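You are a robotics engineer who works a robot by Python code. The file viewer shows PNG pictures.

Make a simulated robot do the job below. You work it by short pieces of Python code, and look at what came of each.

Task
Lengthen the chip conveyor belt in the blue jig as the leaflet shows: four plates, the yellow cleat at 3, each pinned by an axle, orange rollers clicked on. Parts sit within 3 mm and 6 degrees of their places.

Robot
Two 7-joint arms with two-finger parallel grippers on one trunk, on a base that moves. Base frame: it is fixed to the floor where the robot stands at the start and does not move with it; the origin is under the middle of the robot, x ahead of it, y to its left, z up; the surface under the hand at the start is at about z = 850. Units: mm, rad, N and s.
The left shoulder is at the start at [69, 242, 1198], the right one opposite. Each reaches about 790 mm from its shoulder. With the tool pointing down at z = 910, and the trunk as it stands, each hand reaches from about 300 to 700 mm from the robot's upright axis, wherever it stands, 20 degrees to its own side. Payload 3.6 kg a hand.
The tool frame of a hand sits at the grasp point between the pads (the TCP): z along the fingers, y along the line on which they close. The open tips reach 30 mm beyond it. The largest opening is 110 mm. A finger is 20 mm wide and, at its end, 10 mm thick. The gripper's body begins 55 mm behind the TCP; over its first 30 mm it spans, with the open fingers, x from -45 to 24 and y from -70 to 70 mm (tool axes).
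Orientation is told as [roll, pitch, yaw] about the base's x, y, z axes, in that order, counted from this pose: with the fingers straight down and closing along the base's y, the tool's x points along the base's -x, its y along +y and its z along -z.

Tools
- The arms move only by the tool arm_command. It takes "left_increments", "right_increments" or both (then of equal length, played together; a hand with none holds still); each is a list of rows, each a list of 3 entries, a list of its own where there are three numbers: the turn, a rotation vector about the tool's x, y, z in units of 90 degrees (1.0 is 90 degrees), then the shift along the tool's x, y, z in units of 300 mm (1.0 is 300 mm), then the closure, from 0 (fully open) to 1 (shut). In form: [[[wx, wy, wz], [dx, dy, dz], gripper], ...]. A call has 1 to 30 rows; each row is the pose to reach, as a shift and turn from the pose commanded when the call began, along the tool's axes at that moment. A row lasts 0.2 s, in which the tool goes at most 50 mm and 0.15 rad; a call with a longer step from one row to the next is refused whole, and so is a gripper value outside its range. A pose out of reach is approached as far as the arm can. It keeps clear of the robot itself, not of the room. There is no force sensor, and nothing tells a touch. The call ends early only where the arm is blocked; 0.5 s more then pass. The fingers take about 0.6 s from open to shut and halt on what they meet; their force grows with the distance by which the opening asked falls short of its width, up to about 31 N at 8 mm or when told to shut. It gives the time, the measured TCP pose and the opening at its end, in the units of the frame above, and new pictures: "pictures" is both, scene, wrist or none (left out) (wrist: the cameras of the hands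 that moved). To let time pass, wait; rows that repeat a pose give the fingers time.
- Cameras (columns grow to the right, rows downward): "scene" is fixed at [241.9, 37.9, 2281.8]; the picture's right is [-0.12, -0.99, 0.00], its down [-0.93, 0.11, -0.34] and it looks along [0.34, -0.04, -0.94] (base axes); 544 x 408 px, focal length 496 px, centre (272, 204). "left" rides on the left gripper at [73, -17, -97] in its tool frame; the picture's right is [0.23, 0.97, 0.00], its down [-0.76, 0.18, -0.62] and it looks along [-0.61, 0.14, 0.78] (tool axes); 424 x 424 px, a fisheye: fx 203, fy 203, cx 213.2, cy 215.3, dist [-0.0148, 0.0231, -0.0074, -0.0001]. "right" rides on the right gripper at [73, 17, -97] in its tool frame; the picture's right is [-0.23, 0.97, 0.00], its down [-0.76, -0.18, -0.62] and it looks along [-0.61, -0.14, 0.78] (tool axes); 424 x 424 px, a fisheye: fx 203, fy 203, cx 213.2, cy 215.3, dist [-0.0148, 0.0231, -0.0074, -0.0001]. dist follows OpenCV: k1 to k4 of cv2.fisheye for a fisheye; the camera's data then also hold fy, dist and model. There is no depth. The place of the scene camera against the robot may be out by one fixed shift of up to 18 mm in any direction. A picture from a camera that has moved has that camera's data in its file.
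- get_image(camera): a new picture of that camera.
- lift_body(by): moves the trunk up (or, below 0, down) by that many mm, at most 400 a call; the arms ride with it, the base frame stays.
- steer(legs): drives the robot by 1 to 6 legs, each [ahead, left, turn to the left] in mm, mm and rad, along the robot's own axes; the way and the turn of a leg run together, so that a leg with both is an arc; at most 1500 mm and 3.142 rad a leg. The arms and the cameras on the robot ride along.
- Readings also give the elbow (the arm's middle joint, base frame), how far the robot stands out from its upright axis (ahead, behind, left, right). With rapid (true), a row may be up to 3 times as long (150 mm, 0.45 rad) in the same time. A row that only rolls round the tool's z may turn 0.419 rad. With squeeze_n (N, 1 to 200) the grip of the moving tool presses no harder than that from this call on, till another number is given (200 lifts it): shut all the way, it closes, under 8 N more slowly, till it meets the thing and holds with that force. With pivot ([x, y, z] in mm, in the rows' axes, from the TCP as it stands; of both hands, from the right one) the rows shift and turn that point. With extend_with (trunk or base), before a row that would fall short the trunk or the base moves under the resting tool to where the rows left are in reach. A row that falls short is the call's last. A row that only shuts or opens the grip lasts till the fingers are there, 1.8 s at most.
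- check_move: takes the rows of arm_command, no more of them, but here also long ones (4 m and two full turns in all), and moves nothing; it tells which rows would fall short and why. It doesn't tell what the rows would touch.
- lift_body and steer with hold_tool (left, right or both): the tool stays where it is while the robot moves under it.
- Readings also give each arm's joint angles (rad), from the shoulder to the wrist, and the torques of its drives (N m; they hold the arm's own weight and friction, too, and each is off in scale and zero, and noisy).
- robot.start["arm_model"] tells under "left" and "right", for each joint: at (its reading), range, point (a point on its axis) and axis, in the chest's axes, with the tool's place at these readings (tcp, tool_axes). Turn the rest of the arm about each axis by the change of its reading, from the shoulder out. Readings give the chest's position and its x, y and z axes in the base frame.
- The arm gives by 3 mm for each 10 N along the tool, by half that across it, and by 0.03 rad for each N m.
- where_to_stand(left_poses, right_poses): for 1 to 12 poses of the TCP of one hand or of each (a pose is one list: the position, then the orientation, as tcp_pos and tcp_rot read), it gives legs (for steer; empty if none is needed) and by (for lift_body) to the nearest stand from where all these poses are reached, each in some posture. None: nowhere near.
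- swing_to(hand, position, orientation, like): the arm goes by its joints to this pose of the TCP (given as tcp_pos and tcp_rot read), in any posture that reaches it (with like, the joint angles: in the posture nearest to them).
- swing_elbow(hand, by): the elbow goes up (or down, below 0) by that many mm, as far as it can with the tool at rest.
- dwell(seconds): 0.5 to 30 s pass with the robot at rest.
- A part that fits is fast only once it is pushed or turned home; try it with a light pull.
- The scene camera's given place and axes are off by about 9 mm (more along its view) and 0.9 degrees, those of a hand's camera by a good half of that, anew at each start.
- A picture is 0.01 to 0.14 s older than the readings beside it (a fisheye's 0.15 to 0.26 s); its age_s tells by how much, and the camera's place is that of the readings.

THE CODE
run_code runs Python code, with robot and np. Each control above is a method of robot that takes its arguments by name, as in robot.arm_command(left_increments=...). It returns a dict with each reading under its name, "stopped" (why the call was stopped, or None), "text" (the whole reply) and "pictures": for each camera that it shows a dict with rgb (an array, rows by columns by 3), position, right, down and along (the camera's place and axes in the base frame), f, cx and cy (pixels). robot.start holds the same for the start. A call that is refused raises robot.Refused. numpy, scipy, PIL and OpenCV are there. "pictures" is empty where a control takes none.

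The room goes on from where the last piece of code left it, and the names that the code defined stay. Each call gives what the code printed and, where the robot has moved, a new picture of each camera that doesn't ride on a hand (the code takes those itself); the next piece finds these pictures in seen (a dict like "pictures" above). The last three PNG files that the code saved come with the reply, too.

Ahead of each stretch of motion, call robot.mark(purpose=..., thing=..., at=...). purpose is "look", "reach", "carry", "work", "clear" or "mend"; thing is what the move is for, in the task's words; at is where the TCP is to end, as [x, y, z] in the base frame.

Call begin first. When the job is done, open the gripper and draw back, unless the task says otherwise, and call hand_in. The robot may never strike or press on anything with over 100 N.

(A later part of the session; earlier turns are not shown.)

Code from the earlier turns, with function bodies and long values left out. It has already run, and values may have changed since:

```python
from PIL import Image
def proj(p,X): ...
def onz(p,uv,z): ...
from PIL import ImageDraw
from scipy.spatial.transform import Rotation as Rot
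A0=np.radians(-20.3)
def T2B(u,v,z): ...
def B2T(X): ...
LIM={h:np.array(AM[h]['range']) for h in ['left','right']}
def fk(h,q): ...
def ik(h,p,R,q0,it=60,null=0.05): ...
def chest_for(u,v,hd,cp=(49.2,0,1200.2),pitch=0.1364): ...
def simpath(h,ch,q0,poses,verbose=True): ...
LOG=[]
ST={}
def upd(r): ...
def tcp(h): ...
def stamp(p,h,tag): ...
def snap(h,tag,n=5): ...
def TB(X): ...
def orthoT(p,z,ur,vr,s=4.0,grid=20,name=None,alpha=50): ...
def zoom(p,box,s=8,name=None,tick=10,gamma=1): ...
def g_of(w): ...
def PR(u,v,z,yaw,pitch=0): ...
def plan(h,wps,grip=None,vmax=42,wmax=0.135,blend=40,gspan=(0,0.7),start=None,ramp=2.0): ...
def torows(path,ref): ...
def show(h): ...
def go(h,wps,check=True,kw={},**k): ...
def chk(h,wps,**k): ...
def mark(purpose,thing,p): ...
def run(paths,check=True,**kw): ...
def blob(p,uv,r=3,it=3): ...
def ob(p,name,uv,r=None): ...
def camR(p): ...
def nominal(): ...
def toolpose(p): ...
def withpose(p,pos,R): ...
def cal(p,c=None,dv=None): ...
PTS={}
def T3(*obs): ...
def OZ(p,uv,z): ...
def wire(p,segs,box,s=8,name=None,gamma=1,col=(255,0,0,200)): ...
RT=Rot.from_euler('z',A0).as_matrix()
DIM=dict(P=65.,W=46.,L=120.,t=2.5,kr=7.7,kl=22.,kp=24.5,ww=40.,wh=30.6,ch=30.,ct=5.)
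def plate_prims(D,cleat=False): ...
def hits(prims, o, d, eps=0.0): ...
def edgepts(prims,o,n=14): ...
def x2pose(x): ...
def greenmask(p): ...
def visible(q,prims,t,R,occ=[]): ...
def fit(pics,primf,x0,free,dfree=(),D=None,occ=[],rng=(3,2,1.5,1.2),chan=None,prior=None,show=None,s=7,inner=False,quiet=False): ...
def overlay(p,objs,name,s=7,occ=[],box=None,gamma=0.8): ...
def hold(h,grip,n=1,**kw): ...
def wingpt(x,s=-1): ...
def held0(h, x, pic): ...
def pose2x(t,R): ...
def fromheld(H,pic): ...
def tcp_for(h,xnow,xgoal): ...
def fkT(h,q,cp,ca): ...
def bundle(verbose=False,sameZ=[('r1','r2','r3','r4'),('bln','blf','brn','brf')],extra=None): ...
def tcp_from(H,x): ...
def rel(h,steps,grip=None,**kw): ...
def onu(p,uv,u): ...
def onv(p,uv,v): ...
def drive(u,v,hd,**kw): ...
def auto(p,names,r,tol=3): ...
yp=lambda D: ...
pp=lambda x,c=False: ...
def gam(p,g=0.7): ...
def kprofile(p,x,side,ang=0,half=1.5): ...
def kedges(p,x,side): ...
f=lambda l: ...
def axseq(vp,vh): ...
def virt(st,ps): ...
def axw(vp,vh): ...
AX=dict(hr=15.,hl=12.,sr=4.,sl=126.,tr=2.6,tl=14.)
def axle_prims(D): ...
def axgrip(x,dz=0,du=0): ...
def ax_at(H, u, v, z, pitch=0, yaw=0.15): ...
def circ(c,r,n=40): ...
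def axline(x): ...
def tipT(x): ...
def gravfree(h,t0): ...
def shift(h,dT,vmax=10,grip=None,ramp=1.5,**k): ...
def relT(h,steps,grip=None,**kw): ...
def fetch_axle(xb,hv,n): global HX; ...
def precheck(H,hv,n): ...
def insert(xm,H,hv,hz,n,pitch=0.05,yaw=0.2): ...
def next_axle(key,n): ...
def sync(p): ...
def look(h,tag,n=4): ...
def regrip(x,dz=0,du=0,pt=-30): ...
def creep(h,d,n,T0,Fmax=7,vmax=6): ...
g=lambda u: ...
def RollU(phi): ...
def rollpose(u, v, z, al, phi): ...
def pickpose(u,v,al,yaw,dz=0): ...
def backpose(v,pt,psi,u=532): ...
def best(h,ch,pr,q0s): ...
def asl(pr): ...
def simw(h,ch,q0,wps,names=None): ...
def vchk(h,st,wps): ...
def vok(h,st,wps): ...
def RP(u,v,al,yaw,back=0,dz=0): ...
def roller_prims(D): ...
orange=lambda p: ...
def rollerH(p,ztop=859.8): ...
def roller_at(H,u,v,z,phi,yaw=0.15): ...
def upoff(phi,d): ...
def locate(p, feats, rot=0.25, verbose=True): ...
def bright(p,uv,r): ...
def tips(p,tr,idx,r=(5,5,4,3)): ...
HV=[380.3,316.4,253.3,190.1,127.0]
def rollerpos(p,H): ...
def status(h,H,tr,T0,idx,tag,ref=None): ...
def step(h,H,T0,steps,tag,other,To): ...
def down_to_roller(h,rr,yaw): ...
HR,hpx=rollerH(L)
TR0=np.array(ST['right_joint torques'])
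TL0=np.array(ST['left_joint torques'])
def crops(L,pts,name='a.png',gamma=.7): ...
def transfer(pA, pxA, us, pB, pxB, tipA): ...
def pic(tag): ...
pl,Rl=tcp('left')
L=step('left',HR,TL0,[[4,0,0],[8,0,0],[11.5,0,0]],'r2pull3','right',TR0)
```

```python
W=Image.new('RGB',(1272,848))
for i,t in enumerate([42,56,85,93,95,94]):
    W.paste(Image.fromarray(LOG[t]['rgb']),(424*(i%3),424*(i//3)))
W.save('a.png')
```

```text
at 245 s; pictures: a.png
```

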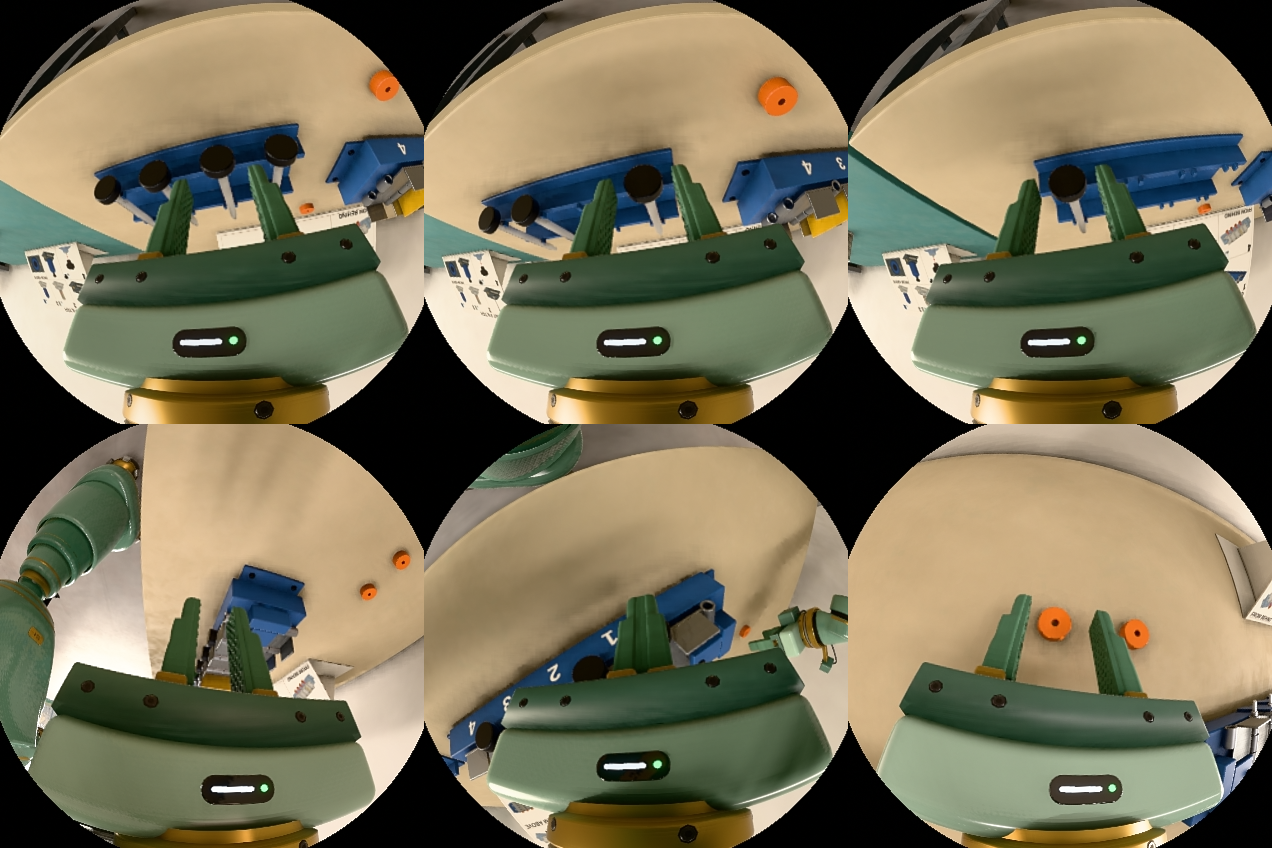

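```python
W=Image.new('RGB',(1272,848))
for i,t in enumerate([47,60,66,89,68,106]):
    W.paste(Image.fromarray(LOG[t]['rgb']),(424*(i%3),424*(i//3)))
W.save('a.png')
W=Image.new('RGB',(1200,800))
for i,(t,j) in enumerate([(99,2),(99,3),(109,3),(109,4),(110,3),(116,3)]):
    p_=LOG[t];c=proj(cal(p_),TB([670,HV[j],900.3]));x,y=int(c[0]),int(c[1])
    W.paste(zoom(p_,(x-20,y-20,x+20,y+20),10,gamma=.6),(400*(i%3),400*(i//3)))
W.save('b.png')
```

```text
at 245 s; pictures: a.png, b.png
```

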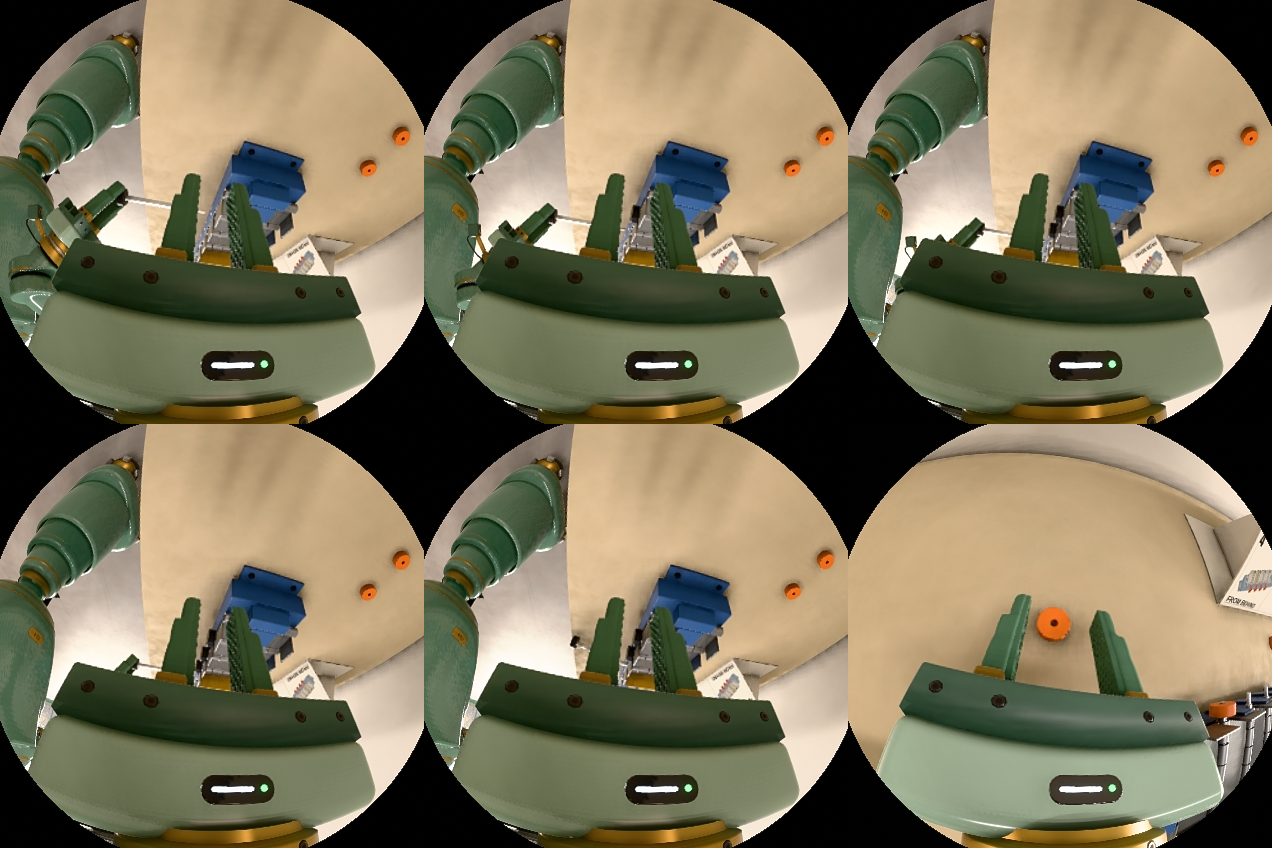

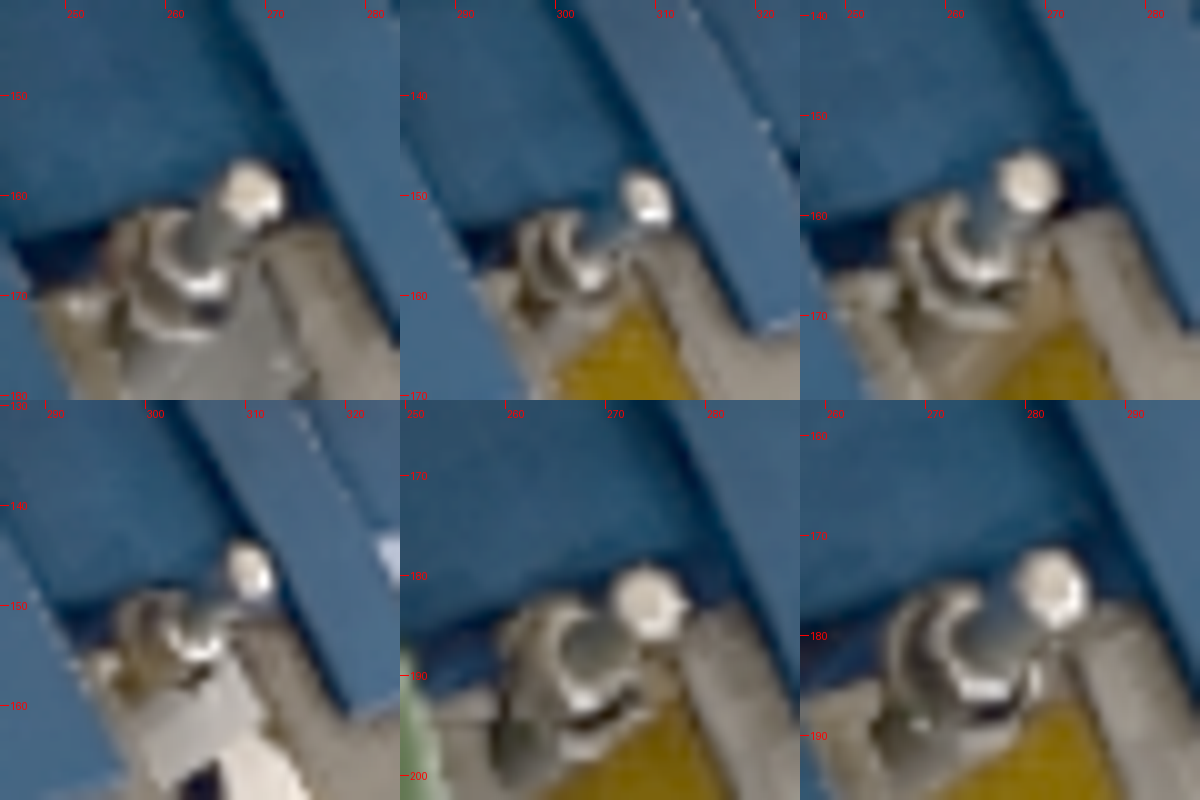

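```python
p_=LOG[116];q=cal(p_)
t3=onu(p_,(282.4,175.2),679)
s=14;box=(258,165,294,201);im=zoom(p_,box,s,gamma=.6,tick=0);out=[im.copy()]
for ln in (12,17):
    im2=im.copy();d=ImageDraw.Draw(im2)
    for du,r,col in [(0,3,(255,0,0)),(-ln,4.9,(0,255,0)),(-ln,3,(0,255,0))]:
        a=np.linspace(0,2*np.pi,60);P_=proj(q,TB(t3+np.c_[np.full(60,du),r*np.cos(a),r*np.sin(a)]))
        for x,y in P_[::2]: d.ellipse([(x-box[0]+.5)*s-1,(y-box[1]+.5)*s-1,(x-box[0]+.5)*s+1,(y-box[1]+.5)*s+1],fill=col)
    out.append(im2)
W=Image.new('RGB',(504*3,504))
for i,o in enumerate(out):W.paste(o,(504*i,0))
W.save('a.png')
zoom(LOG[106],(350,250,424,320),14,'b.png',gamma=.7)
```

```text
at 245 s; pictures: a.png, b.png
```

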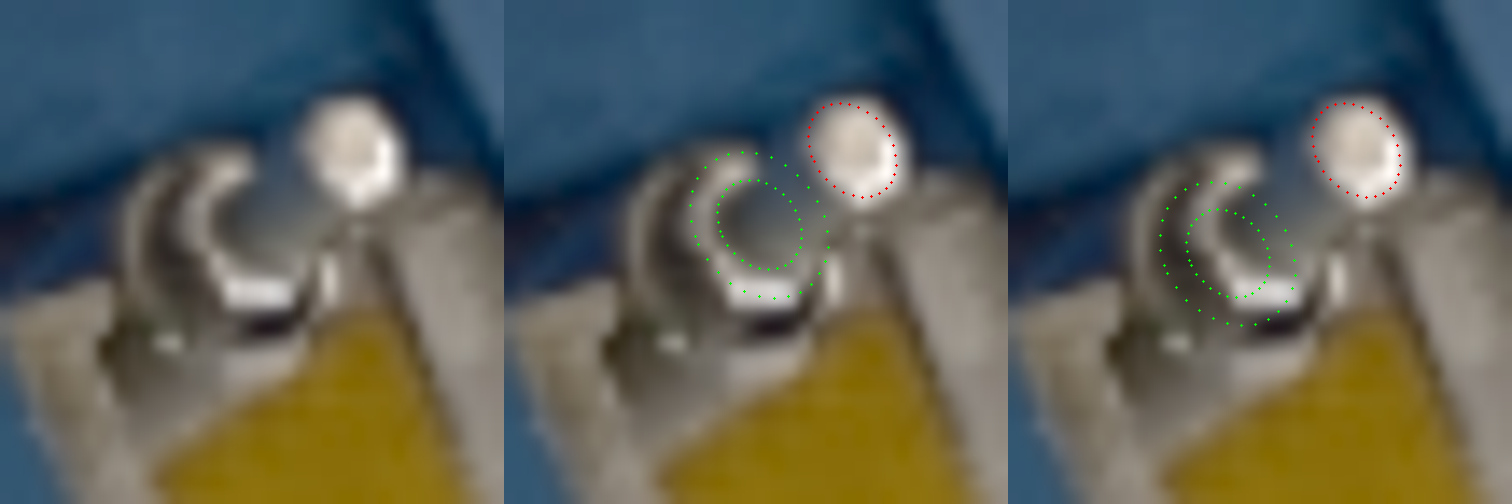

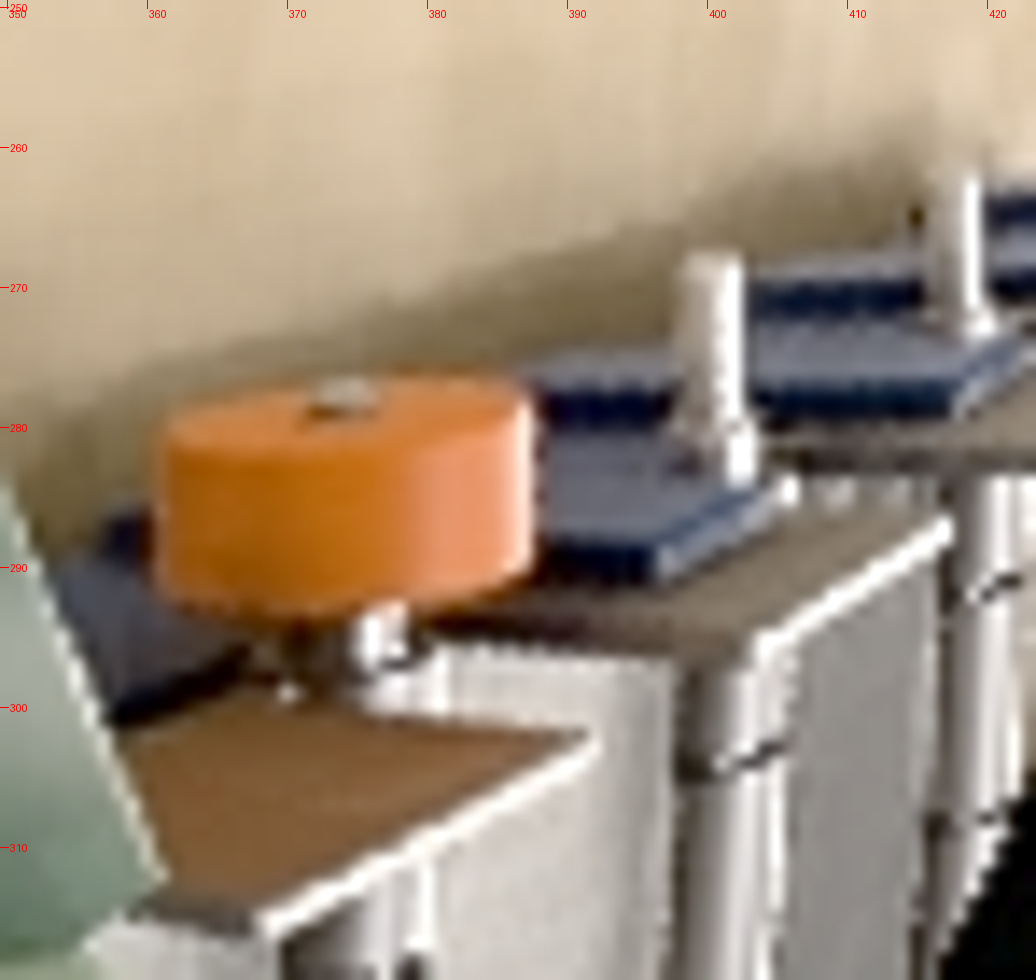

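```python
L=step('left',HR,TL0,[[1.3,0,0]],'r2pull4','right',TR0)
zoom(L,(201,186,225,210),16,'a.png',tick=5,gamma=.7)
```

```text
left T [694.8 261.1 915. ] rpy [ 36.44 -31.97 158.78] w 28.3 q [1.189, 0.691, -1.169, 1.244, 2.583, -1.833, -1.805] tq [16.53, 4.4, 6.64, -0.45, -0.31, 0.66, -0.15]
F [ 8.1 -2.2 -3.3] roller [672.72 254.82 901.05] | other F [16.5  0.6  2.4] [514.7 241.1 924.8]
at 246 s; pictures: scene, a.png
```

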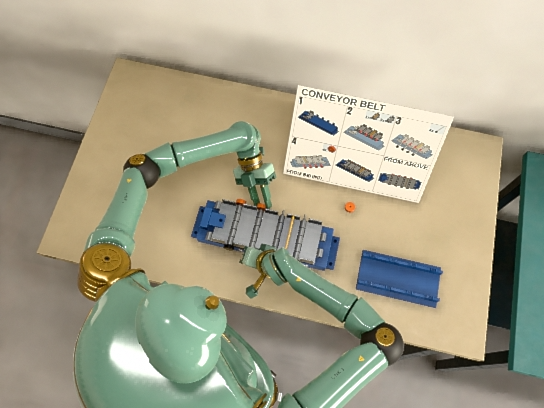

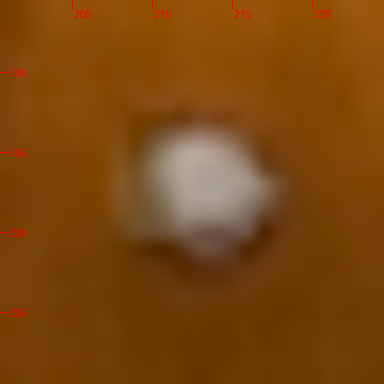

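```python
print(LIM)
for h in ('left','right'):
    x,R,pts,axs=fk(h,[1.571, 0.272, -1.791, 1.953, -2.098, 1.005, -2.142]);print(h,np.round(x),np.round(R,2).tolist())
print(ST['chest position'],ST['chest axes'],ST['robot x, y, heading'])
print({k:v for k,v in ST.items() if 'elbow' in k or 'stand' in k})
print(B2T(PTS['r3']),B2T(PTS['r4']))
```

```text
{'left': array([[-1.15192,  2.96706],
       [-0.40143,  2.56563],
       [-2.56563,  2.56563],
       [ 0.03491,  2.51327],
       [-2.86234,  2.86234],
       [-2.86234,  2.86234],
       [-3.00197,  3.00197]]), 'right': array([[-1.15192,  2.96706],
       [-0.40143,  2.56563],
       [-2.56563,  2.56563],
       [ 0.03491,  2.51327],
       [-2.86234,  2.86234],
       [-2.86234,  2.86234],
       [-3.00197,  3.00197]])}
left [ 337.  -80. -231.] [[-0.86, 0.5, 0.07], [0.4, 0.77, -0.5], [-0.31, -0.4, -0.86]]
right [ 337.   80. -231.] [[-0.86, -0.5, 0.07], [-0.4, 0.77, 0.5], [-0.31, 0.4, -0.86]]
[309.0, 228.4, 1198.6] [[0.6397, -0.7566, -0.135], [0.7637, 0.6456, 0.0009], [0.0865, -0.1037, 0.9908]] [280.0, 266.0, -0.869]
{'left_elbow': [792.7, 307.8, 1079.2], 'right_elbow': [293.5, -212.8, 1147.1], 'stands out': [624.0, 328.0, 493.0, 358.0]}
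[752.82424707   2.49820255 859.88822687] [463.54242475  26.18001088 859.87696898]
at 246 s; pictures: none, as the robot has not moved
```

```python
C=(np.array(ST['chest position']),np.array(ST['chest axes']).T)
HRr=(HR[0]*[1,-1,1],HR[1]*[1,-1,1])
pr,Rr_=tcp('right');qR=ST['right_joint angles']
r4=B2T(PTS['r4']);r3=B2T(PTS['r3'])
dv,dz=upoff(30,35.5)
def yawmid(yaw,pitch,u,v,z): return PR(u,v,z,yaw,pitch)
for yaw in (170,200,230):
  for mid in (-90,90):
    print('--- yaw',yaw,'mid',mid)
    w=[(pr+RT@np.array([-25,0,10]),Rr_),PR(460,150,990,mid,0),RP(r4[0],r4[1],52,yaw,12,32),RP(r4[0],r4[1],52,yaw)]
    q=simw('right',C,qR,w)
```

```text
--- yaw 170 mid -90
  [490. 241. 935.] rot 0 q [ 1.62  0.3  -1.82  2.06 -2.13  0.99 -2.04] err 0/0 m 0.45 el [ 341. -106. 1163.]
  [460. 150. 990.] rot 91 q [ 1.9   0.3  -1.82  2.08 -1.96  1.57 -0.81] err 0/0 m 0.36 el [ 339. -104. 1249.]
  [437.  31. 914.] rot 109 q [ 2.05  0.27 -2.56  2.5  -2.85  1.63  2.05] err 136/155 m 0.01 el [ 333. -101. 1277.]
  [446.  29. 875.] rot 0 q [ 2.09 -0.19 -2.56  2.5  -2.85  1.58  2.52] err 136/136 m 0.01 el [ 398.   23. 1286.]
--- yaw 170 mid 90
  [490. 241. 935.] rot 0 q [ 1.62  0.3  -1.82  2.06 -2.13  0.99 -2.04] err 0/0 m 0.45 el [ 341. -106. 1163.]
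  [460. 150. 990.] rot 96 q [ 2.21  0.18 -2.11  2.08 -1.6   1.15 -2.99] err 87/87 m 0.01 el [ 337.  -62. 1334.]
  [437.  31. 914.] rot 92 q [ 2.35 -0.39 -2.56  2.5  -2.85  1.49 -2.99] err 151/151 m 0.01 el [ 383.  100. 1347.]
  [446.  29. 875.] rot 0 q [ 2.23 -0.39 -2.56  2.48 -2.85  1.47 -2.99] err 180/180 m 0.01 el [ 397.   92. 1317.]
--- yaw 200 mid -90
  [490. 241. 935.] rot 0 q [ 1.62  0.3  -1.82  2.06 -2.13  0.99 -2.04] err 0/0 m 0.45 el [ 341. -106. 1163.]
  [460. 150. 990.] rot 91 q [ 1.9   0.3  -1.82  2.08 -1.96  1.57 -0.81] err 0/0 m 0.36 el [ 339. -104. 1249.]
  [438.  17. 914.] rot 85 q [ 0.72  1.16 -1.15  2.35 -2.76  0.72  0.31] err 0/0 m 0.10 el [  53. -183. 1077.]
  [447.  20. 875.] rot 0 q [ 0.5   1.04 -1.    2.24 -2.76  0.71  0.16] err 0/0 m 0.10 el [  51. -161. 1034.]
--- yaw 200 mid 90
  [490. 241. 935.] rot 0 q [ 1.62  0.3  -1.82  2.06 -2.13  0.99 -2.04] err 0/0 m 0.45 el [ 341. -106. 1163.]
  [460. 150. 990.] rot 96 q [ 2.21  0.18 -2.11  2.08 -1.6   1.15 -2.99] err 87/87 m 0.01 el [ 337.  -62. 1334.]
  [438.  17. 914.] rot 117 q [ 2.37 -0.39 -2.56  2.5  -2.85  1.71 -2.72] err 247/247 m 0.01 el [ 380.  102. 1352.]
  [447.  20. 875.] rot 0 q [ 2.25 -0.39 -2.56  2.5  -2.85  1.71 -2.77] err 256/256 m 0.01 el [ 396.   93. 1321.]
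--- yaw 230 mid -90
  [490. 241. 935.] rot 0 q [ 1.62  0.3  -1.82  2.06 -2.13  0.99 -2.04] err 0/0 m 0.45 el [ 341. -106. 1163.]
  [460. 150. 990.] rot 91 q [ 1.9   0.3  -1.82  2.08 -1.96  1.57 -0.81] err 0/0 m 0.36 el [ 339. -104. 1249.]
  [446.   5. 914.] rot 64 q [ 1.1   1.15 -1.43  2.06 -1.48  0.67 -1.05] err 0/0 m 0.32 el [  87. -199. 1112.]
  [452.  13. 875.] rot 0 q [ 1.02  1.08 -1.43  1.97 -1.5   0.62 -1.09] err 0/0 m 0.54 el [  99. -193. 1089.]
--- yaw 230 mid 90
  [490. 241. 935.] rot 0 q [ 1.62  0.3  -1.82  2.06 -2.13  0.99 -2.04] err 0/0 m 0.45 el [ 341. -106. 1163.]
  [460. 150. 990.] rot 96 q [ 2.21  0.18 -2.11  2.08 -1.6   1.15 -2.99] err 87/87 m 0.01 el [ 337.  -62. 1334.]
  [446.   5. 914.] rot 144 q [ 2.37 -0.39 -2.56  2.5  -2.85  1.72 -2.71] err 301/301 m 0.01 el [ 380.  102. 1351.]
  [452.  13. 875.] rot 0 q [ 2.09 -0.39 -2.56  2.5  -2.85  2.18 -2.26] err 383/383 m 0.01 el [ 410.   85. 1279.]
at 246 s; pictures: none, as the robot has not moved
```

```python
st2=(171,96.5,29.5);C2=chest_for(*st2)
def ride(pr_,st):
    # pose that a hand has after the base went from where it is to stand st
    b=ST['robot x, y, heading'];Rn=Rot.from_euler('z',b[2]).as_matrix();Rs=Rot.from_euler('z',A0+np.radians(st[2])).as_matrix()
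    return T2B(st[0],st[1],0)+Rs@Rn.T@(pr_[0]-np.r_[b[:2],0]),Rs@Rn.T@pr_[1]
yaw=225
w=[(pr+RT@np.array([-25,0,10]),Rr_),PR(455,130,985,-70,15),RP(r4[0],r4[1],52,yaw,12,32),RP(r4[0],r4[1],52,yaw),PR(500,0,1010,195,10)]
q=simw('right',C,qR,w)
print('after drive',B2T(ride(w[-1],st2)[0]))
t3=roller_at(HRr,700,HV[3]+dv,900.3+dz,30);t4=roller_at(HRr,700,HV[4]+dv,900.3+dz,30)
e3=roller_at(HRr,662,HV[3],900.3,30);e4=roller_at(HRr,662,HV[4],900.3,30)
w2=[(t3[0]+RT@np.array([5,-20,45]),t3[1]),t3,e3,(e3[0]+RT@np.array([45,-14,24]),e3[1]),RP(r3[0],r3[1]+10,40,188,10,95),RP(r3[0],r3[1],52,190,12,32),RP(r3[0],r3[1],52,190),RP(r3[0],r3[1],52,190,0,70),(t4[0]+RT@np.array([10,-25,30]),t4[1]),t4,e4]
q=simw('right',C2,q,w2)
print('LEFT')
pl,Rl=tcp('left');qL=ST['left_joint angles']
wl=[(pl+RT@np.array([38,14,24]),Rl),(pl+RT@np.array([25,30,90]),Rl),PR(620,330,1030,70,0),PR(540,290,1020,-20,-5)]
q=simw('left',C,qL,wl)
print('after drive',B2T(ride(wl[-1],st2)[0]))
b3=backpose(HV[3],-13,-28,513);b4=backpose(HV[4],-13,-28,513)
q=simw('left',C2,q,[(b3[0]+RT@np.array([-10,20,40]),b3[1]),b3,backpose(HV[3],-13,-28,537),b4,backpose(HV[4],-13,-28,537)])
```

```text
[490. 241. 935.] rot 0 q [ 1.62  0.3  -1.82  2.06 -2.13  0.99 -2.04] err 0/0 m 0.45 el [ 341. -106. 1163.]
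  [455. 130. 985.] rot 72 q [ 1.78  0.49 -1.74  2.04 -1.8   1.5  -1.37] err 0/0 m 0.42 el [ 300. -146. 1211.]
  [444.   7. 914.] rot 73 q [ 1.03  1.17 -1.37  2.11 -1.64  0.62 -0.84] err 0/0 m 0.38 el [  77. -197. 1107.]
  [451.  14. 875.] rot 0 q [ 0.96  1.09 -1.38  2.03 -1.66  0.56 -0.87] err 0/0 m 0.49 el [  89. -191. 1085.]
  [ 500.    0. 1010.] rot 51 q [ 1.76  0.72 -1.64  1.99 -2.12  1.64  0.  ] err 0/0 m 0.36 el [ 238. -183. 1209.]
after drive [ 637.92548585  200.48351934 1010.        ]
  [727. 144. 991.] rot 79 q [ 1.54  0.81 -1.54  1.24 -1.42  1.84  0.1 ] err 0/0 m 0.62 el [ 653. -146. 1159.]
  [722. 164. 946.] rot 0 q [ 1.45  0.74 -1.53  1.18 -1.42  1.76  0.1 ] err 0/0 m 1.03 el [ 653. -125. 1136.]
  [684. 181. 915.] rot 0 q [ 1.36  0.74 -1.49  1.31 -1.43  1.61  0.24] err 0/0 m 1.06 el [ 647. -129. 1114.]
  [729. 167. 939.] rot 0 q [ 1.44  0.71 -1.52  1.11 -1.44  1.79  0.06] err 0/0 m 1.05 el [ 654. -115. 1131.]
  [734.  10. 981.] rot 80 q [ 1.67  1.33 -1.82  2.37 -2.85  1.59  1.11] err 32/32 m 0.01 el [ 583. -289. 1187.]
  [726.  -2. 914.] rot 12 q [ 1.83  1.26 -2.34  2.46 -2.85  1.61  1.46] err 182/182 m 0.01 el [ 594. -276. 1192.]
  [736.  -1. 875.] rot 0 q [ 1.95  1.02 -2.56  2.35 -2.85  1.53  1.8 ] err 155/155 m 0.01 el [ 631. -216. 1217.]
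  [736.  -1. 945.] rot 0 q [ 2.17  1.17 -2.56  2.43 -2.85  1.5   1.6 ] err 110/119 m 0.01 el [ 604. -259. 1237.]
  [732.  76. 976.] rot 91 q [ 1.51  0.97 -1.57  1.3  -1.44  1.89 -0.03] err 0/45 m 0.01 el [ 640. -192. 1159.]
  [722. 101. 946.] rot 0 q [ 1.44  0.91 -1.54  1.29 -1.42  1.8   0.03] err 0/0 m 1.02 el [ 642. -177. 1142.]
  [684. 118. 915.] rot 0 q [ 1.33  0.92 -1.49  1.43 -1.42  1.64  0.17] err 0/0 m 1.05 el [ 636. -182. 1122.]
LEFT
  [733. 278. 939.] rot 0 q [ 1.21  0.64 -1.03  1.07  2.64 -2.08 -1.74] err 0/0 m 0.22 el [ 637.  549. 1083.]
  [ 720.  294. 1005.] rot 0 q [ 1.25  0.75 -0.98  1.27  2.75 -2.15 -1.53] err 0/0 m 0.11 el [ 640.  579. 1103.]
  [ 620.  330. 1030.] rot 107 q [ 1.58  0.9  -1.34  2.16  2.32 -2.14 -2.56] err 0/0 m 0.10 el [ 645.  615. 1176.]
  [ 540.  290. 1020.] rot 90 q [ 1.21  0.56 -1.    2.34  2.76 -2.85 -2.99] err 44/44 m 0.01 el [ 637.  525. 1079.]
after drive [ 409.98044382  384.1709109  1020.        ]
  [487. 223. 964.] rot 56 q [ 0.75 -0.04 -0.79  2.07  2.63 -2.85 -2.99] err 189/189 m 0.01 el [298. 409. 955.]
  [497. 203. 924.] rot 0 q [ 0.64 -0.13 -0.79  1.96  2.48 -2.85 -2.99] err 211/211 m 0.01 el [287. 370. 940.]
  [521. 203. 924.] rot 0 q [ 0.69 -0.19 -0.76  1.84  2.48 -2.85 -2.99] err 222/222 m 0.01 el [304. 360. 951.]
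  [497. 140. 924.] rot 0 q [ 0.55 -0.3  -0.86  1.88  2.26 -2.85 -2.99] err 209/214 m 0.01 el [285. 307. 939.]
  [521. 140. 924.] rot 0 q [ 0.59 -0.37 -0.8   1.76  2.24 -2.85 -2.99] err 221/221 m 0.01 el [300. 294. 952.]
at 246 s; pictures: none, as the robot has not moved
```

```python
qq=[1.44,0.71,-1.52,1.11,-1.44,1.79,0.06]
for y3 in (215,235,255):
    print('yaw',y3)
    w2=[RP(r3[0],r3[1]+10,35,y3-8,10,95),RP(r3[0],r3[1],52,y3,12,32),RP(r3[0],r3[1],52,y3),RP(r3[0],r3[1],52,y3,0,70),(t4[0]+RT@np.array([10,-25,30]),t4[1]),t4,e4]
    q=simw('right',C2,qq,w2)
print('LEFT')
wl=[(pl+RT@np.array([38,14,24]),Rl),(pl+RT@np.array([20,30,90]),Rl),PR(620,330,1030,230,0),PR(540,290,1020,-60,-5)]
q=simw('left',C,qL,wl)
print('after drive',B2T(ride(wl[-1],st2)[0]))
q=simw('left',C2,q,[(b3[0]+RT@np.array([-10,20,40]),b3[1]),b3,backpose(HV[3],-13,-28,537),b4,backpose(HV[4],-13,-28,537)])
```

```text
yaw 215
  [738.   5. 982.] rot 75 q [ 1.46  1.46 -1.54  2.3  -2.62  1.27  0.71] err 0/0 m 0.22 el [ 554. -317. 1183.]
  [731. -13. 914.] rot 18 q [ 1.06  1.55 -1.57  2.31 -2.85  0.79  1.28] err 99/99 m 0.01 el [ 527. -337. 1177.]
  [738.  -8. 875.] rot 0 q [ 0.86  1.46 -1.44  2.22 -2.85  0.8   1.34] err 125/125 m 0.01 el [ 540. -325. 1153.]
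  [738.  -8. 945.] rot 0 q [ 0.83  1.58 -1.23  2.32 -2.85  0.78  1.16] err 62/94 m 0.01 el [ 524. -340. 1184.]
  [732.  76. 976.] rot 89 q [ 1.39  0.96 -1.37  1.3  -1.57  1.97 -0.02] err 0/0 m 0.20 el [ 636. -193. 1141.]
  [722. 101. 946.] rot 0 q [ 1.35  0.9  -1.4   1.29 -1.53  1.86  0.03] err 0/0 m 1.00 el [ 639. -177. 1128.]
  [684. 118. 915.] rot 0 q [ 1.27  0.91 -1.4   1.43 -1.49  1.68  0.17] err 0/0 m 1.09 el [ 633. -183. 1112.]
yaw 235
  [742.   1. 982.] rot 78 q [ 1.37  1.54 -1.44  2.21 -2.25  0.99  0.23] err 0/0 m 0.31 el [ 536. -332. 1188.]
  [737. -20. 914.] rot 18 q [ 1.16  1.61 -1.64  2.1  -2.64  0.19  0.72] err 0/0 m 0.22 el [ 516. -345. 1187.]
  [743. -12. 875.] rot 0 q [ 0.55  1.5  -1.1   2.   -2.85  0.18  0.97] err 11/11 m 0.01 el [ 529. -334. 1159.]
  [743. -12. 945.] rot 0 q [ 0.68  1.64 -1.08  2.14 -2.4   0.25  0.52] err 0/0 m 0.19 el [ 516. -346. 1201.]
  [732.  76. 976.] rot 92 q [ 1.36  0.96 -1.32  1.3  -1.61  2.   -0.02] err 0/0 m 0.39 el [ 635. -193. 1136.]
  [722. 101. 946.] rot 0 q [ 1.33  0.9  -1.35  1.29 -1.56  1.88  0.03] err 0/0 m 0.98 el [ 638. -177. 1123.]
  [684. 118. 915.] rot 0 q [ 1.25  0.91 -1.37  1.43 -1.51  1.7   0.17] err 0/0 m 1.08 el [ 632. -183. 1109.]
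yaw 255
  [746.  -3. 982.] rot 85 q [ 1.31  1.54 -1.37  2.06 -1.82  0.93 -0.43] err 0/0 m 0.46 el [ 535. -333. 1189.]
  [746. -24. 914.] rot 18 q [ 1.05  1.56 -1.47  1.87 -0.78  0.45 -1.45] err 0/0 m 0.52 el [ 527. -338. 1181.]
  [748. -14. 875.] rot 0 q [ 0.95  1.47 -1.45  1.79 -0.65  0.39 -1.59] err 0/0 m 0.73 el [ 541. -325. 1159.]
  [748. -14. 945.] rot 0 q [ 1.03  1.59 -1.36  1.92 -0.95  0.49 -1.26] err 0/0 m 0.60 el [ 523. -341. 1188.]
  [732.  76. 976.] rot 98 q [ 1.43  0.96 -1.43  1.3  -1.53  1.95 -0.02] err 0/0 m 0.59 el [ 637. -193. 1146.]
  [722. 101. 946.] rot 0 q [ 1.38  0.91 -1.44  1.29 -1.5   1.84  0.03] err 0/0 m 1.02 el [ 640. -177. 1132.]
  [684. 118. 915.] rot 0 q [ 1.29  0.91 -1.43  1.43 -1.47  1.67  0.17] err 0/0 m 1.09 el [ 634. -183. 1115.]
LEFT
  [733. 278. 939.] rot 0 q [ 1.21  0.64 -1.03  1.07  2.64 -2.08 -1.74] err 0/0 m 0.22 el [ 637.  549. 1083.]
  [ 715.  294. 1005.] rot 0 q [ 1.24  0.76 -0.98  1.3   2.75 -2.14 -1.52] err 0/0 m 0.12 el [ 639.  583. 1102.]
  [ 620.  330. 1030.] rot 75 q [ 1.78  0.92 -1.58  2.16  2.27 -1.94  0.11] err 0/0 m 0.26 el [ 644.  618. 1213.]
  [ 540.  290. 1020.] rot 70 q [ 1.89  0.74 -1.72  2.35  2.1  -1.7   1.59] err 0/0 m 0.17 el [ 654.  565. 1239.]
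after drive [ 409.98044382  384.1709109  1020.        ]
  [487. 223. 964.] rot 29 q [ 1.41  0.41 -1.52  2.13  1.63 -1.33  1.63] err 0/0 m 0.20 el [ 311.  566. 1111.]
  [497. 203. 924.] rot 0 q [ 1.29  0.34 -1.54  2.04  1.51 -1.32  1.6 ] err 0/0 m 0.47 el [ 316.  544. 1076.]
  [521. 203. 924.] rot 0 q [ 1.28  0.3  -1.5   1.95  1.55 -1.33  1.53] err 0/0 m 0.57 el [ 324.  534. 1073.]
  [497. 140. 924.] rot 0 q [ 1.23  0.15 -1.53  1.98  1.44 -1.42  1.75] err 0/0 m 0.53 el [ 345.  493. 1055.]
  [521. 140. 924.] rot 0 q [ 1.23  0.12 -1.49  1.89  1.48 -1.42  1.67] err 0/0 m 0.52 el [ 350.  484. 1055.]
at 246 s; pictures: none, as the robot has not moved
```

```python
mark('clear','orange roller 2',pl+RT@np.array([38,14,24]))
relT('left',[[-3,0,0]])
hold('left',40)
pl,Rl=tcp('left');pr,Rr_=tcp('right')
wl=[(pl+RT@np.array([38,14,24]),Rl),(pl+RT@np.array([25,30,90]),Rl),PR(625,330,1030,230,0),PR(545,295,1020,-60,-5)]
pathL=plan('left',wl,grip=0,vmax=42,blend=18,gspan=(0.4,0.9))
wr=[(pr+RT@np.array([-28,0,8]),Rr_),PR(455,130,985,-70,15),RP(r4[0],r4[1],52,225,12,32)]
pathR=plan('right',wr,grip=46,vmax=40,blend=18,gspan=(0.3,0.8))
print(len(pathL),len(pathR))
def handpts(h,p,R):
    s=-1 if h=='left' else 1
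    P_=[[x,y,z] for x in(-45,24) for y in(-70,70) for z in(-55,-85)]+[[x,y,-140] for x in(-48,48) for y in(-75,75)]+[[x,17*s+y,z] for x in(60,98) for y in(-35,35) for z in(-80,-125)]
    P_+=[[50*np.cos(a),50*np.sin(a),z] for a in np.arange(0,6.28,.785) for z in(-200,-260,-320)]+[[x,y,30] for x in(-10,10) for y in(-33,33)]
    return B2T(p+np.array(P_,float)@R.T)
def leafd(X):
    a=np.radians(58.5);n=(817-X[:,0])*np.sin(a)+(X[:,2]-847.5)*np.cos(a);s=(X[:,0]-817)*np.cos(a)+(X[:,2]-847.5)*np.sin(a)
    dv_=np.maximum(np.maximum(X[:,1]-222,-198-X[:,1]),0);ds=np.maximum(s-300,0)
    return np.where((dv_==0)&(ds==0),n,np.sqrt(n**2+dv_**2+ds**2)).min()
for i in range(max(len(pathL),len(pathR))):
    a=pathL[min(i,len(pathL)-1)];b=pathR[min(i,len(pathR)-1)];A_=handpts('left',a[0],a[1]);B_=handpts('right',b[0],b[1])
    print(i,np.round(B2T(a[0])),np.round(B2T(b[0])),'leaf %.0f'%leafd(A_),'hands %.0f'%np.linalg.norm(A_[:,None]-B_[None],axis=2).min(),'lowL %.0f lowR %.0f'%(A_[:,2].min(),B_[:,2].min()))
n=max(len(pathL),len(pathR))
print(robot.check_move(left_increments=torows((pathL+[pathL[-1]]*n)[:min(n,30)],tcp('left')),right_increments=torows((pathR+[pathR[-1]]*n)[:min(n,30)],tcp('right')))['text'])
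```

```text
left T [694.7 261.2 915. ] rpy [ 36.33 -31.86 158.73] w 28.3 q [1.187, 0.696, -1.168, 1.253, 2.58, -1.827, -1.801] tq [13.98, 3.15, 5.43, 1.7, 0.42, 0.31, -0.02]
left T [696.  261.3 916.2] rpy [ 36.33 -31.86 158.73] w 40.3 q [1.187, 0.693, -1.168, 1.25, 2.578, -1.827, -1.803] tq [15.2, 3.81, 6.13, 2.34, 0.87, 0.24, 0.05]
24 22
0 [704. 264. 921.] [505. 241. 927.] leaf 44 hands 159 lowL 879 lowR 884
1 [727. 274. 938.] [485. 236. 935.] leaf 44 hands 199 lowL 896 lowR 892
2 [727. 284. 976.] [482. 224. 940.] leaf 64 hands 179 lowL 934 lowR 898
3 [ 717.  293. 1007.] [479. 213. 946.] leaf 92 hands 161 lowL 965 lowR 905
4 [ 707.  297. 1010.] [475. 201. 951.] leaf 111 hands 155 lowL 968 lowR 911
5 [ 698.  301. 1012.] [472. 190. 957.] leaf 131 hands 153 lowL 972 lowR 917
6 [ 688.  304. 1014.] [469. 178. 962.] leaf 152 hands 156 lowL 975 lowR 923
7 [ 679.  308. 1017.] [466. 167. 967.] leaf 172 hands 164 lowL 979 lowR 930
8 [ 669.  312. 1019.] [462. 156. 973.] leaf 194 hands 175 lowL 982 lowR 937
9 [ 660.  316. 1021.] [459. 144. 978.] leaf 204 hands 172 lowL 986 lowR 944
10 [ 650.  320. 1024.] [456. 133. 983.] leaf 212 hands 168 lowL 990 lowR 951
11 [ 641.  324. 1026.] [454. 120. 979.] leaf 220 hands 175 lowL 994 lowR 946
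12 [ 631.  328. 1028.] [453. 107. 972.] leaf 230 hands 179 lowL 998 lowR 938
13 [ 622.  328. 1030.] [452.  95. 965.] leaf 238 hands 186 lowL 999 lowR 931
14 [ 613.  325. 1029.] [451.  82. 957.] leaf 243 hands 199 lowL 998 lowR 924
15 [ 605.  321. 1027.] [450.  70. 950.] leaf 249 hands 210 lowL 997 lowR 917
16 [ 596.  317. 1026.] [449.  57. 943.] leaf 253 hands 217 lowL 996 lowR 910
17 [ 588.  314. 1025.] [448.  45. 936.] leaf 258 hands 221 lowL 994 lowR 904
18 [ 579.  310. 1024.] [447.  32. 929.] leaf 263 hands 226 lowL 993 lowR 898
19 [ 571.  306. 1023.] [445.  20. 921.] leaf 269 hands 233 lowL 992 lowR 893
20 [ 562.  302. 1022.] [445.  10. 916.] leaf 275 hands 237 lowL 991 lowR 889
21 [ 554.  299. 1021.] [444.   7. 914.] leaf 281 hands 232 lowL 990 lowR 888
22 [ 547.  296. 1020.] [444.   7. 914.] leaf 286 hands 226 lowL 989 lowR 888
23 [ 545.  295. 1020.] [444.   7. 914.] leaf 288 hands 224 lowL 989 lowR 888
every row is in reach
at 247 s; pictures: scene
```

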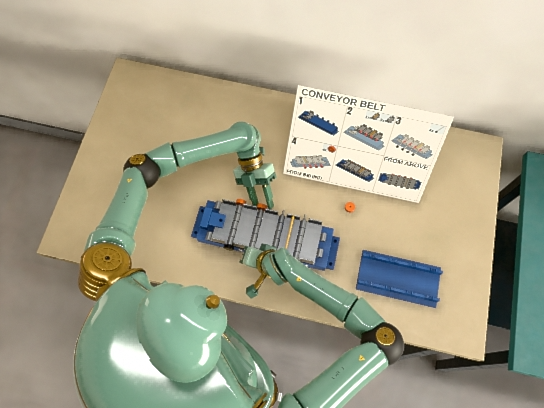

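```python
mark('reach','orange roller 3',RP(r4[0],r4[1],52,225)[0])
run({'left':pathL,'right':pathR})
Rp=look('right','overR4')
c=proj(cal(Rp),PTS['r4']);b=blob(Rp,c,6);rr=OZ(Rp,b,859.8);print(c,b,rr)
zoom(Rp,(130,120,300,290),4,'a.png')
L=snap('left','after2');Image.fromarray(L['rgb']).resize((848,848)).save('b.png')
```

```text
t 252.6 rows 24 chest [311.1, 226.9, 1199.4]
left T [ 544.5  296.1 1020.6] rpy [ -0.23  -4.98 -59.91] w 0.0 q [1.953, 0.756, -1.778, 2.361, 2.089, -1.644, 1.555] tq [11.23, 0.09, 5.51, -0.14, 0.12, 0.05, 0.03]
right T [449.2   8.8 912.8] rpy [   0.57   52.43 -135.03] w 45.7 q [1.023, 1.166, -1.37, 2.115, -1.651, 0.588, -0.82] tq [12.74, 4.58, 7.6, 3.55, 0.2, -0.57, -0.05]
[222.80283406 198.43915619] [220.45957021 197.06320173] [463.43851137  28.74235394 859.8       ]
at 253 s; pictures: scene, a.png, b.png
```

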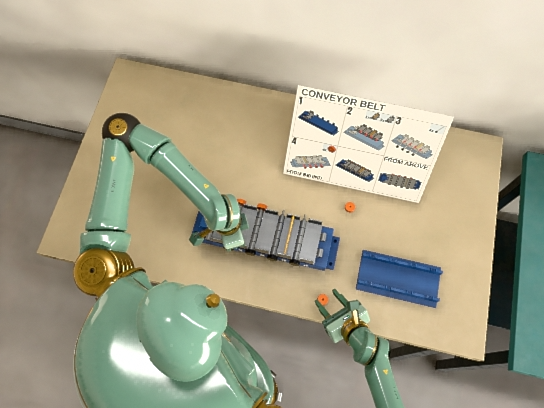

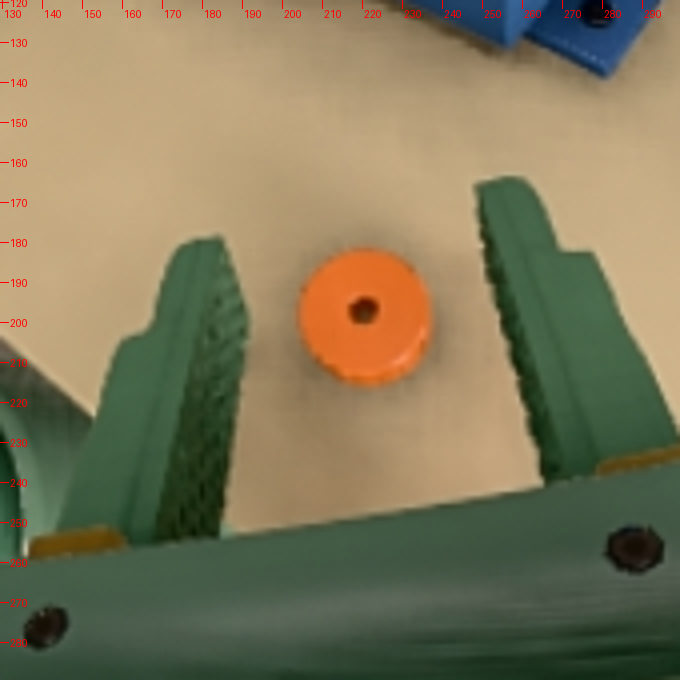

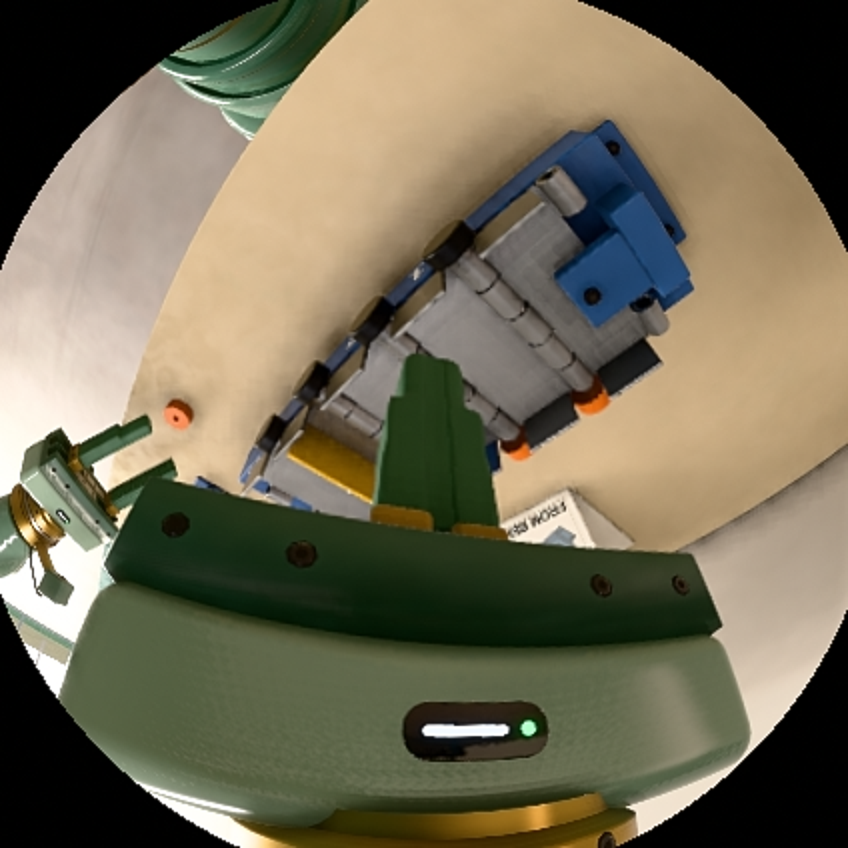

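```python
def down2(h,rr,yaw):
    f=np.array([np.cos(np.radians(yaw-180)),np.sin(np.radians(yaw-180))]);x=rr[:2]+f
    go(h,[RP(x[0],x[1],52,yaw,3,10),RP(x[0],x[1],52,yaw,0,0.9)],vmax=14,blend=4)
    p=look(h,'atR');q=cal(p)
    c=proj(q,TB(rr));hh=blob(p,c,7);X=onz(q,hh,859.8);ct=q['tR'].T@(X-[0,0,5.8]-q['tp']);print(c,hh,B2T(X),ct)
    lc=B2T(q['tp']+q['tR']@[-9.6,0,30]);print('low corner',lc)
    e=q['tR']@(ct-[-7.3,0,26.5]);e=RT.T@e;e[2]=850.5-lc[2];print('corr',e)
    return p,e
Rp,e=down2('right',rr,225)
zoom(Rp,(150,130,300,280),5,'a.png')
```

```text
t 254.4 rows 5 chest [311.1, 227.0, 1199.5]
right T [451.5  14.2 876. ] rpy [   0.23   52.14 -134.69] w 45.8 q [0.965, 1.1, -1.398, 2.037, -1.663, 0.545, -0.862] tq [11.96, 4.38, 7.11, 3.01, 0.09, -0.63, -0.12]
[218.590911   189.27508863] [219.01700447 191.06429961] [462.51004971  27.66702916 859.8       ] [-7.21527818 -0.71473927 26.73218052]
low corner [463.80664746  27.95315498 850.11240938]
corr [-0.34043037  0.67102725  0.38759062]
at 255 s; pictures: scene, a.png
```

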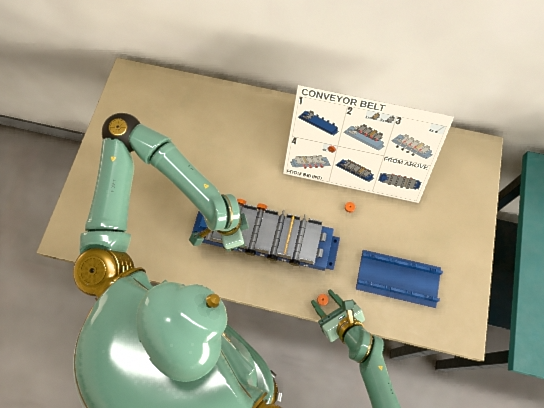

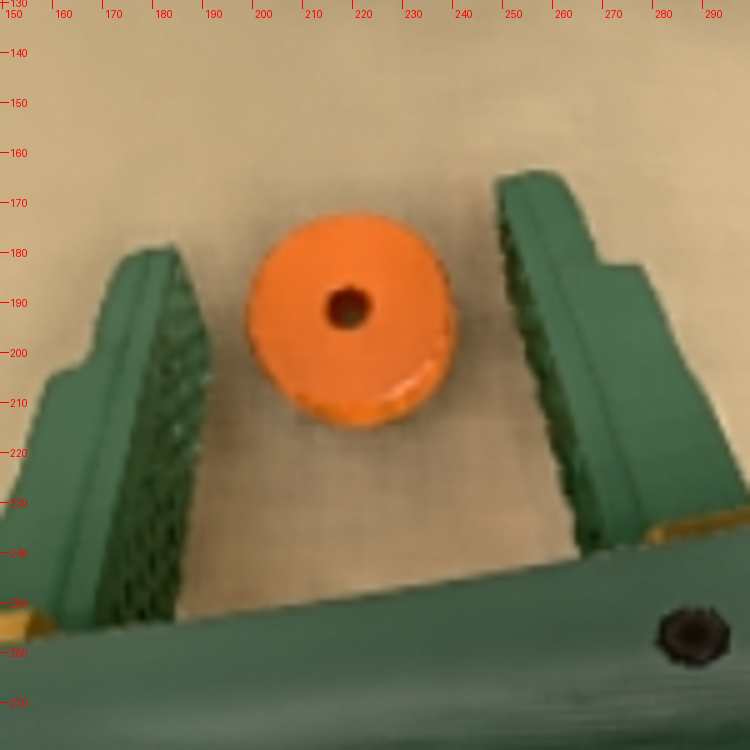

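```python
hold('right',0)
Rp=look('right','r3grip')
HR3,hpx3=rollerH(Rp)
def ringfit(p,H,r=14.2):
    # overlay of the roller's rear face and hole
    q=cal(p);c=q['tp']+q['tR']@(H[0]+5.8*H[1]);a=q['tR']@H[1];e1=np.cross(a,q['tR'][:,1]);e1/=np.linalg.norm(e1);e2=np.cross(a,e1)
    t=np.linspace(0,2*np.pi,48);s=12;m=proj(q,c);box=(int(m[0])-30,int(m[1])-30,int(m[0])+30,int(m[1])+30);im=zoom(p,box,s);d=ImageDraw.Draw(im)
    for rad in (r,3.25):
        for x,y in proj(q,c+rad*(np.outer(np.cos(t),e1)+np.outer(np.sin(t),e2))): d.ellipse([(x-box[0]+.5)*s-1.5,(y-box[1]+.5)*s-1.5,(x-box[0]+.5)*s+1.5,(y-box[1]+.5)*s+1.5],fill=(0,0,255))
    return im
W=Image.new('RGB',(1440,720));W.paste(ringfit(Rp,HR3),(0,0));W.paste(ringfit(pic('r2grip'),HR),(720,0));W.save('a.png')
```

```text
right T [451.3  14.4 876.1] rpy [   0.23   51.97 -134.63] w 28.4 q [0.969, 1.1, -1.398, 2.039, -1.67, 0.548, -0.857] tq [11.84, 4.61, 7.06, 3.37, 0.19, -0.41, -0.07]
hole px [219.84515297 190.81212075] centre in tool [-7.27861396 -0.12400557 26.98661216] axis [ 0.78816982  0.00199691 -0.61545458]
at 257 s; pictures: scene, a.png
```

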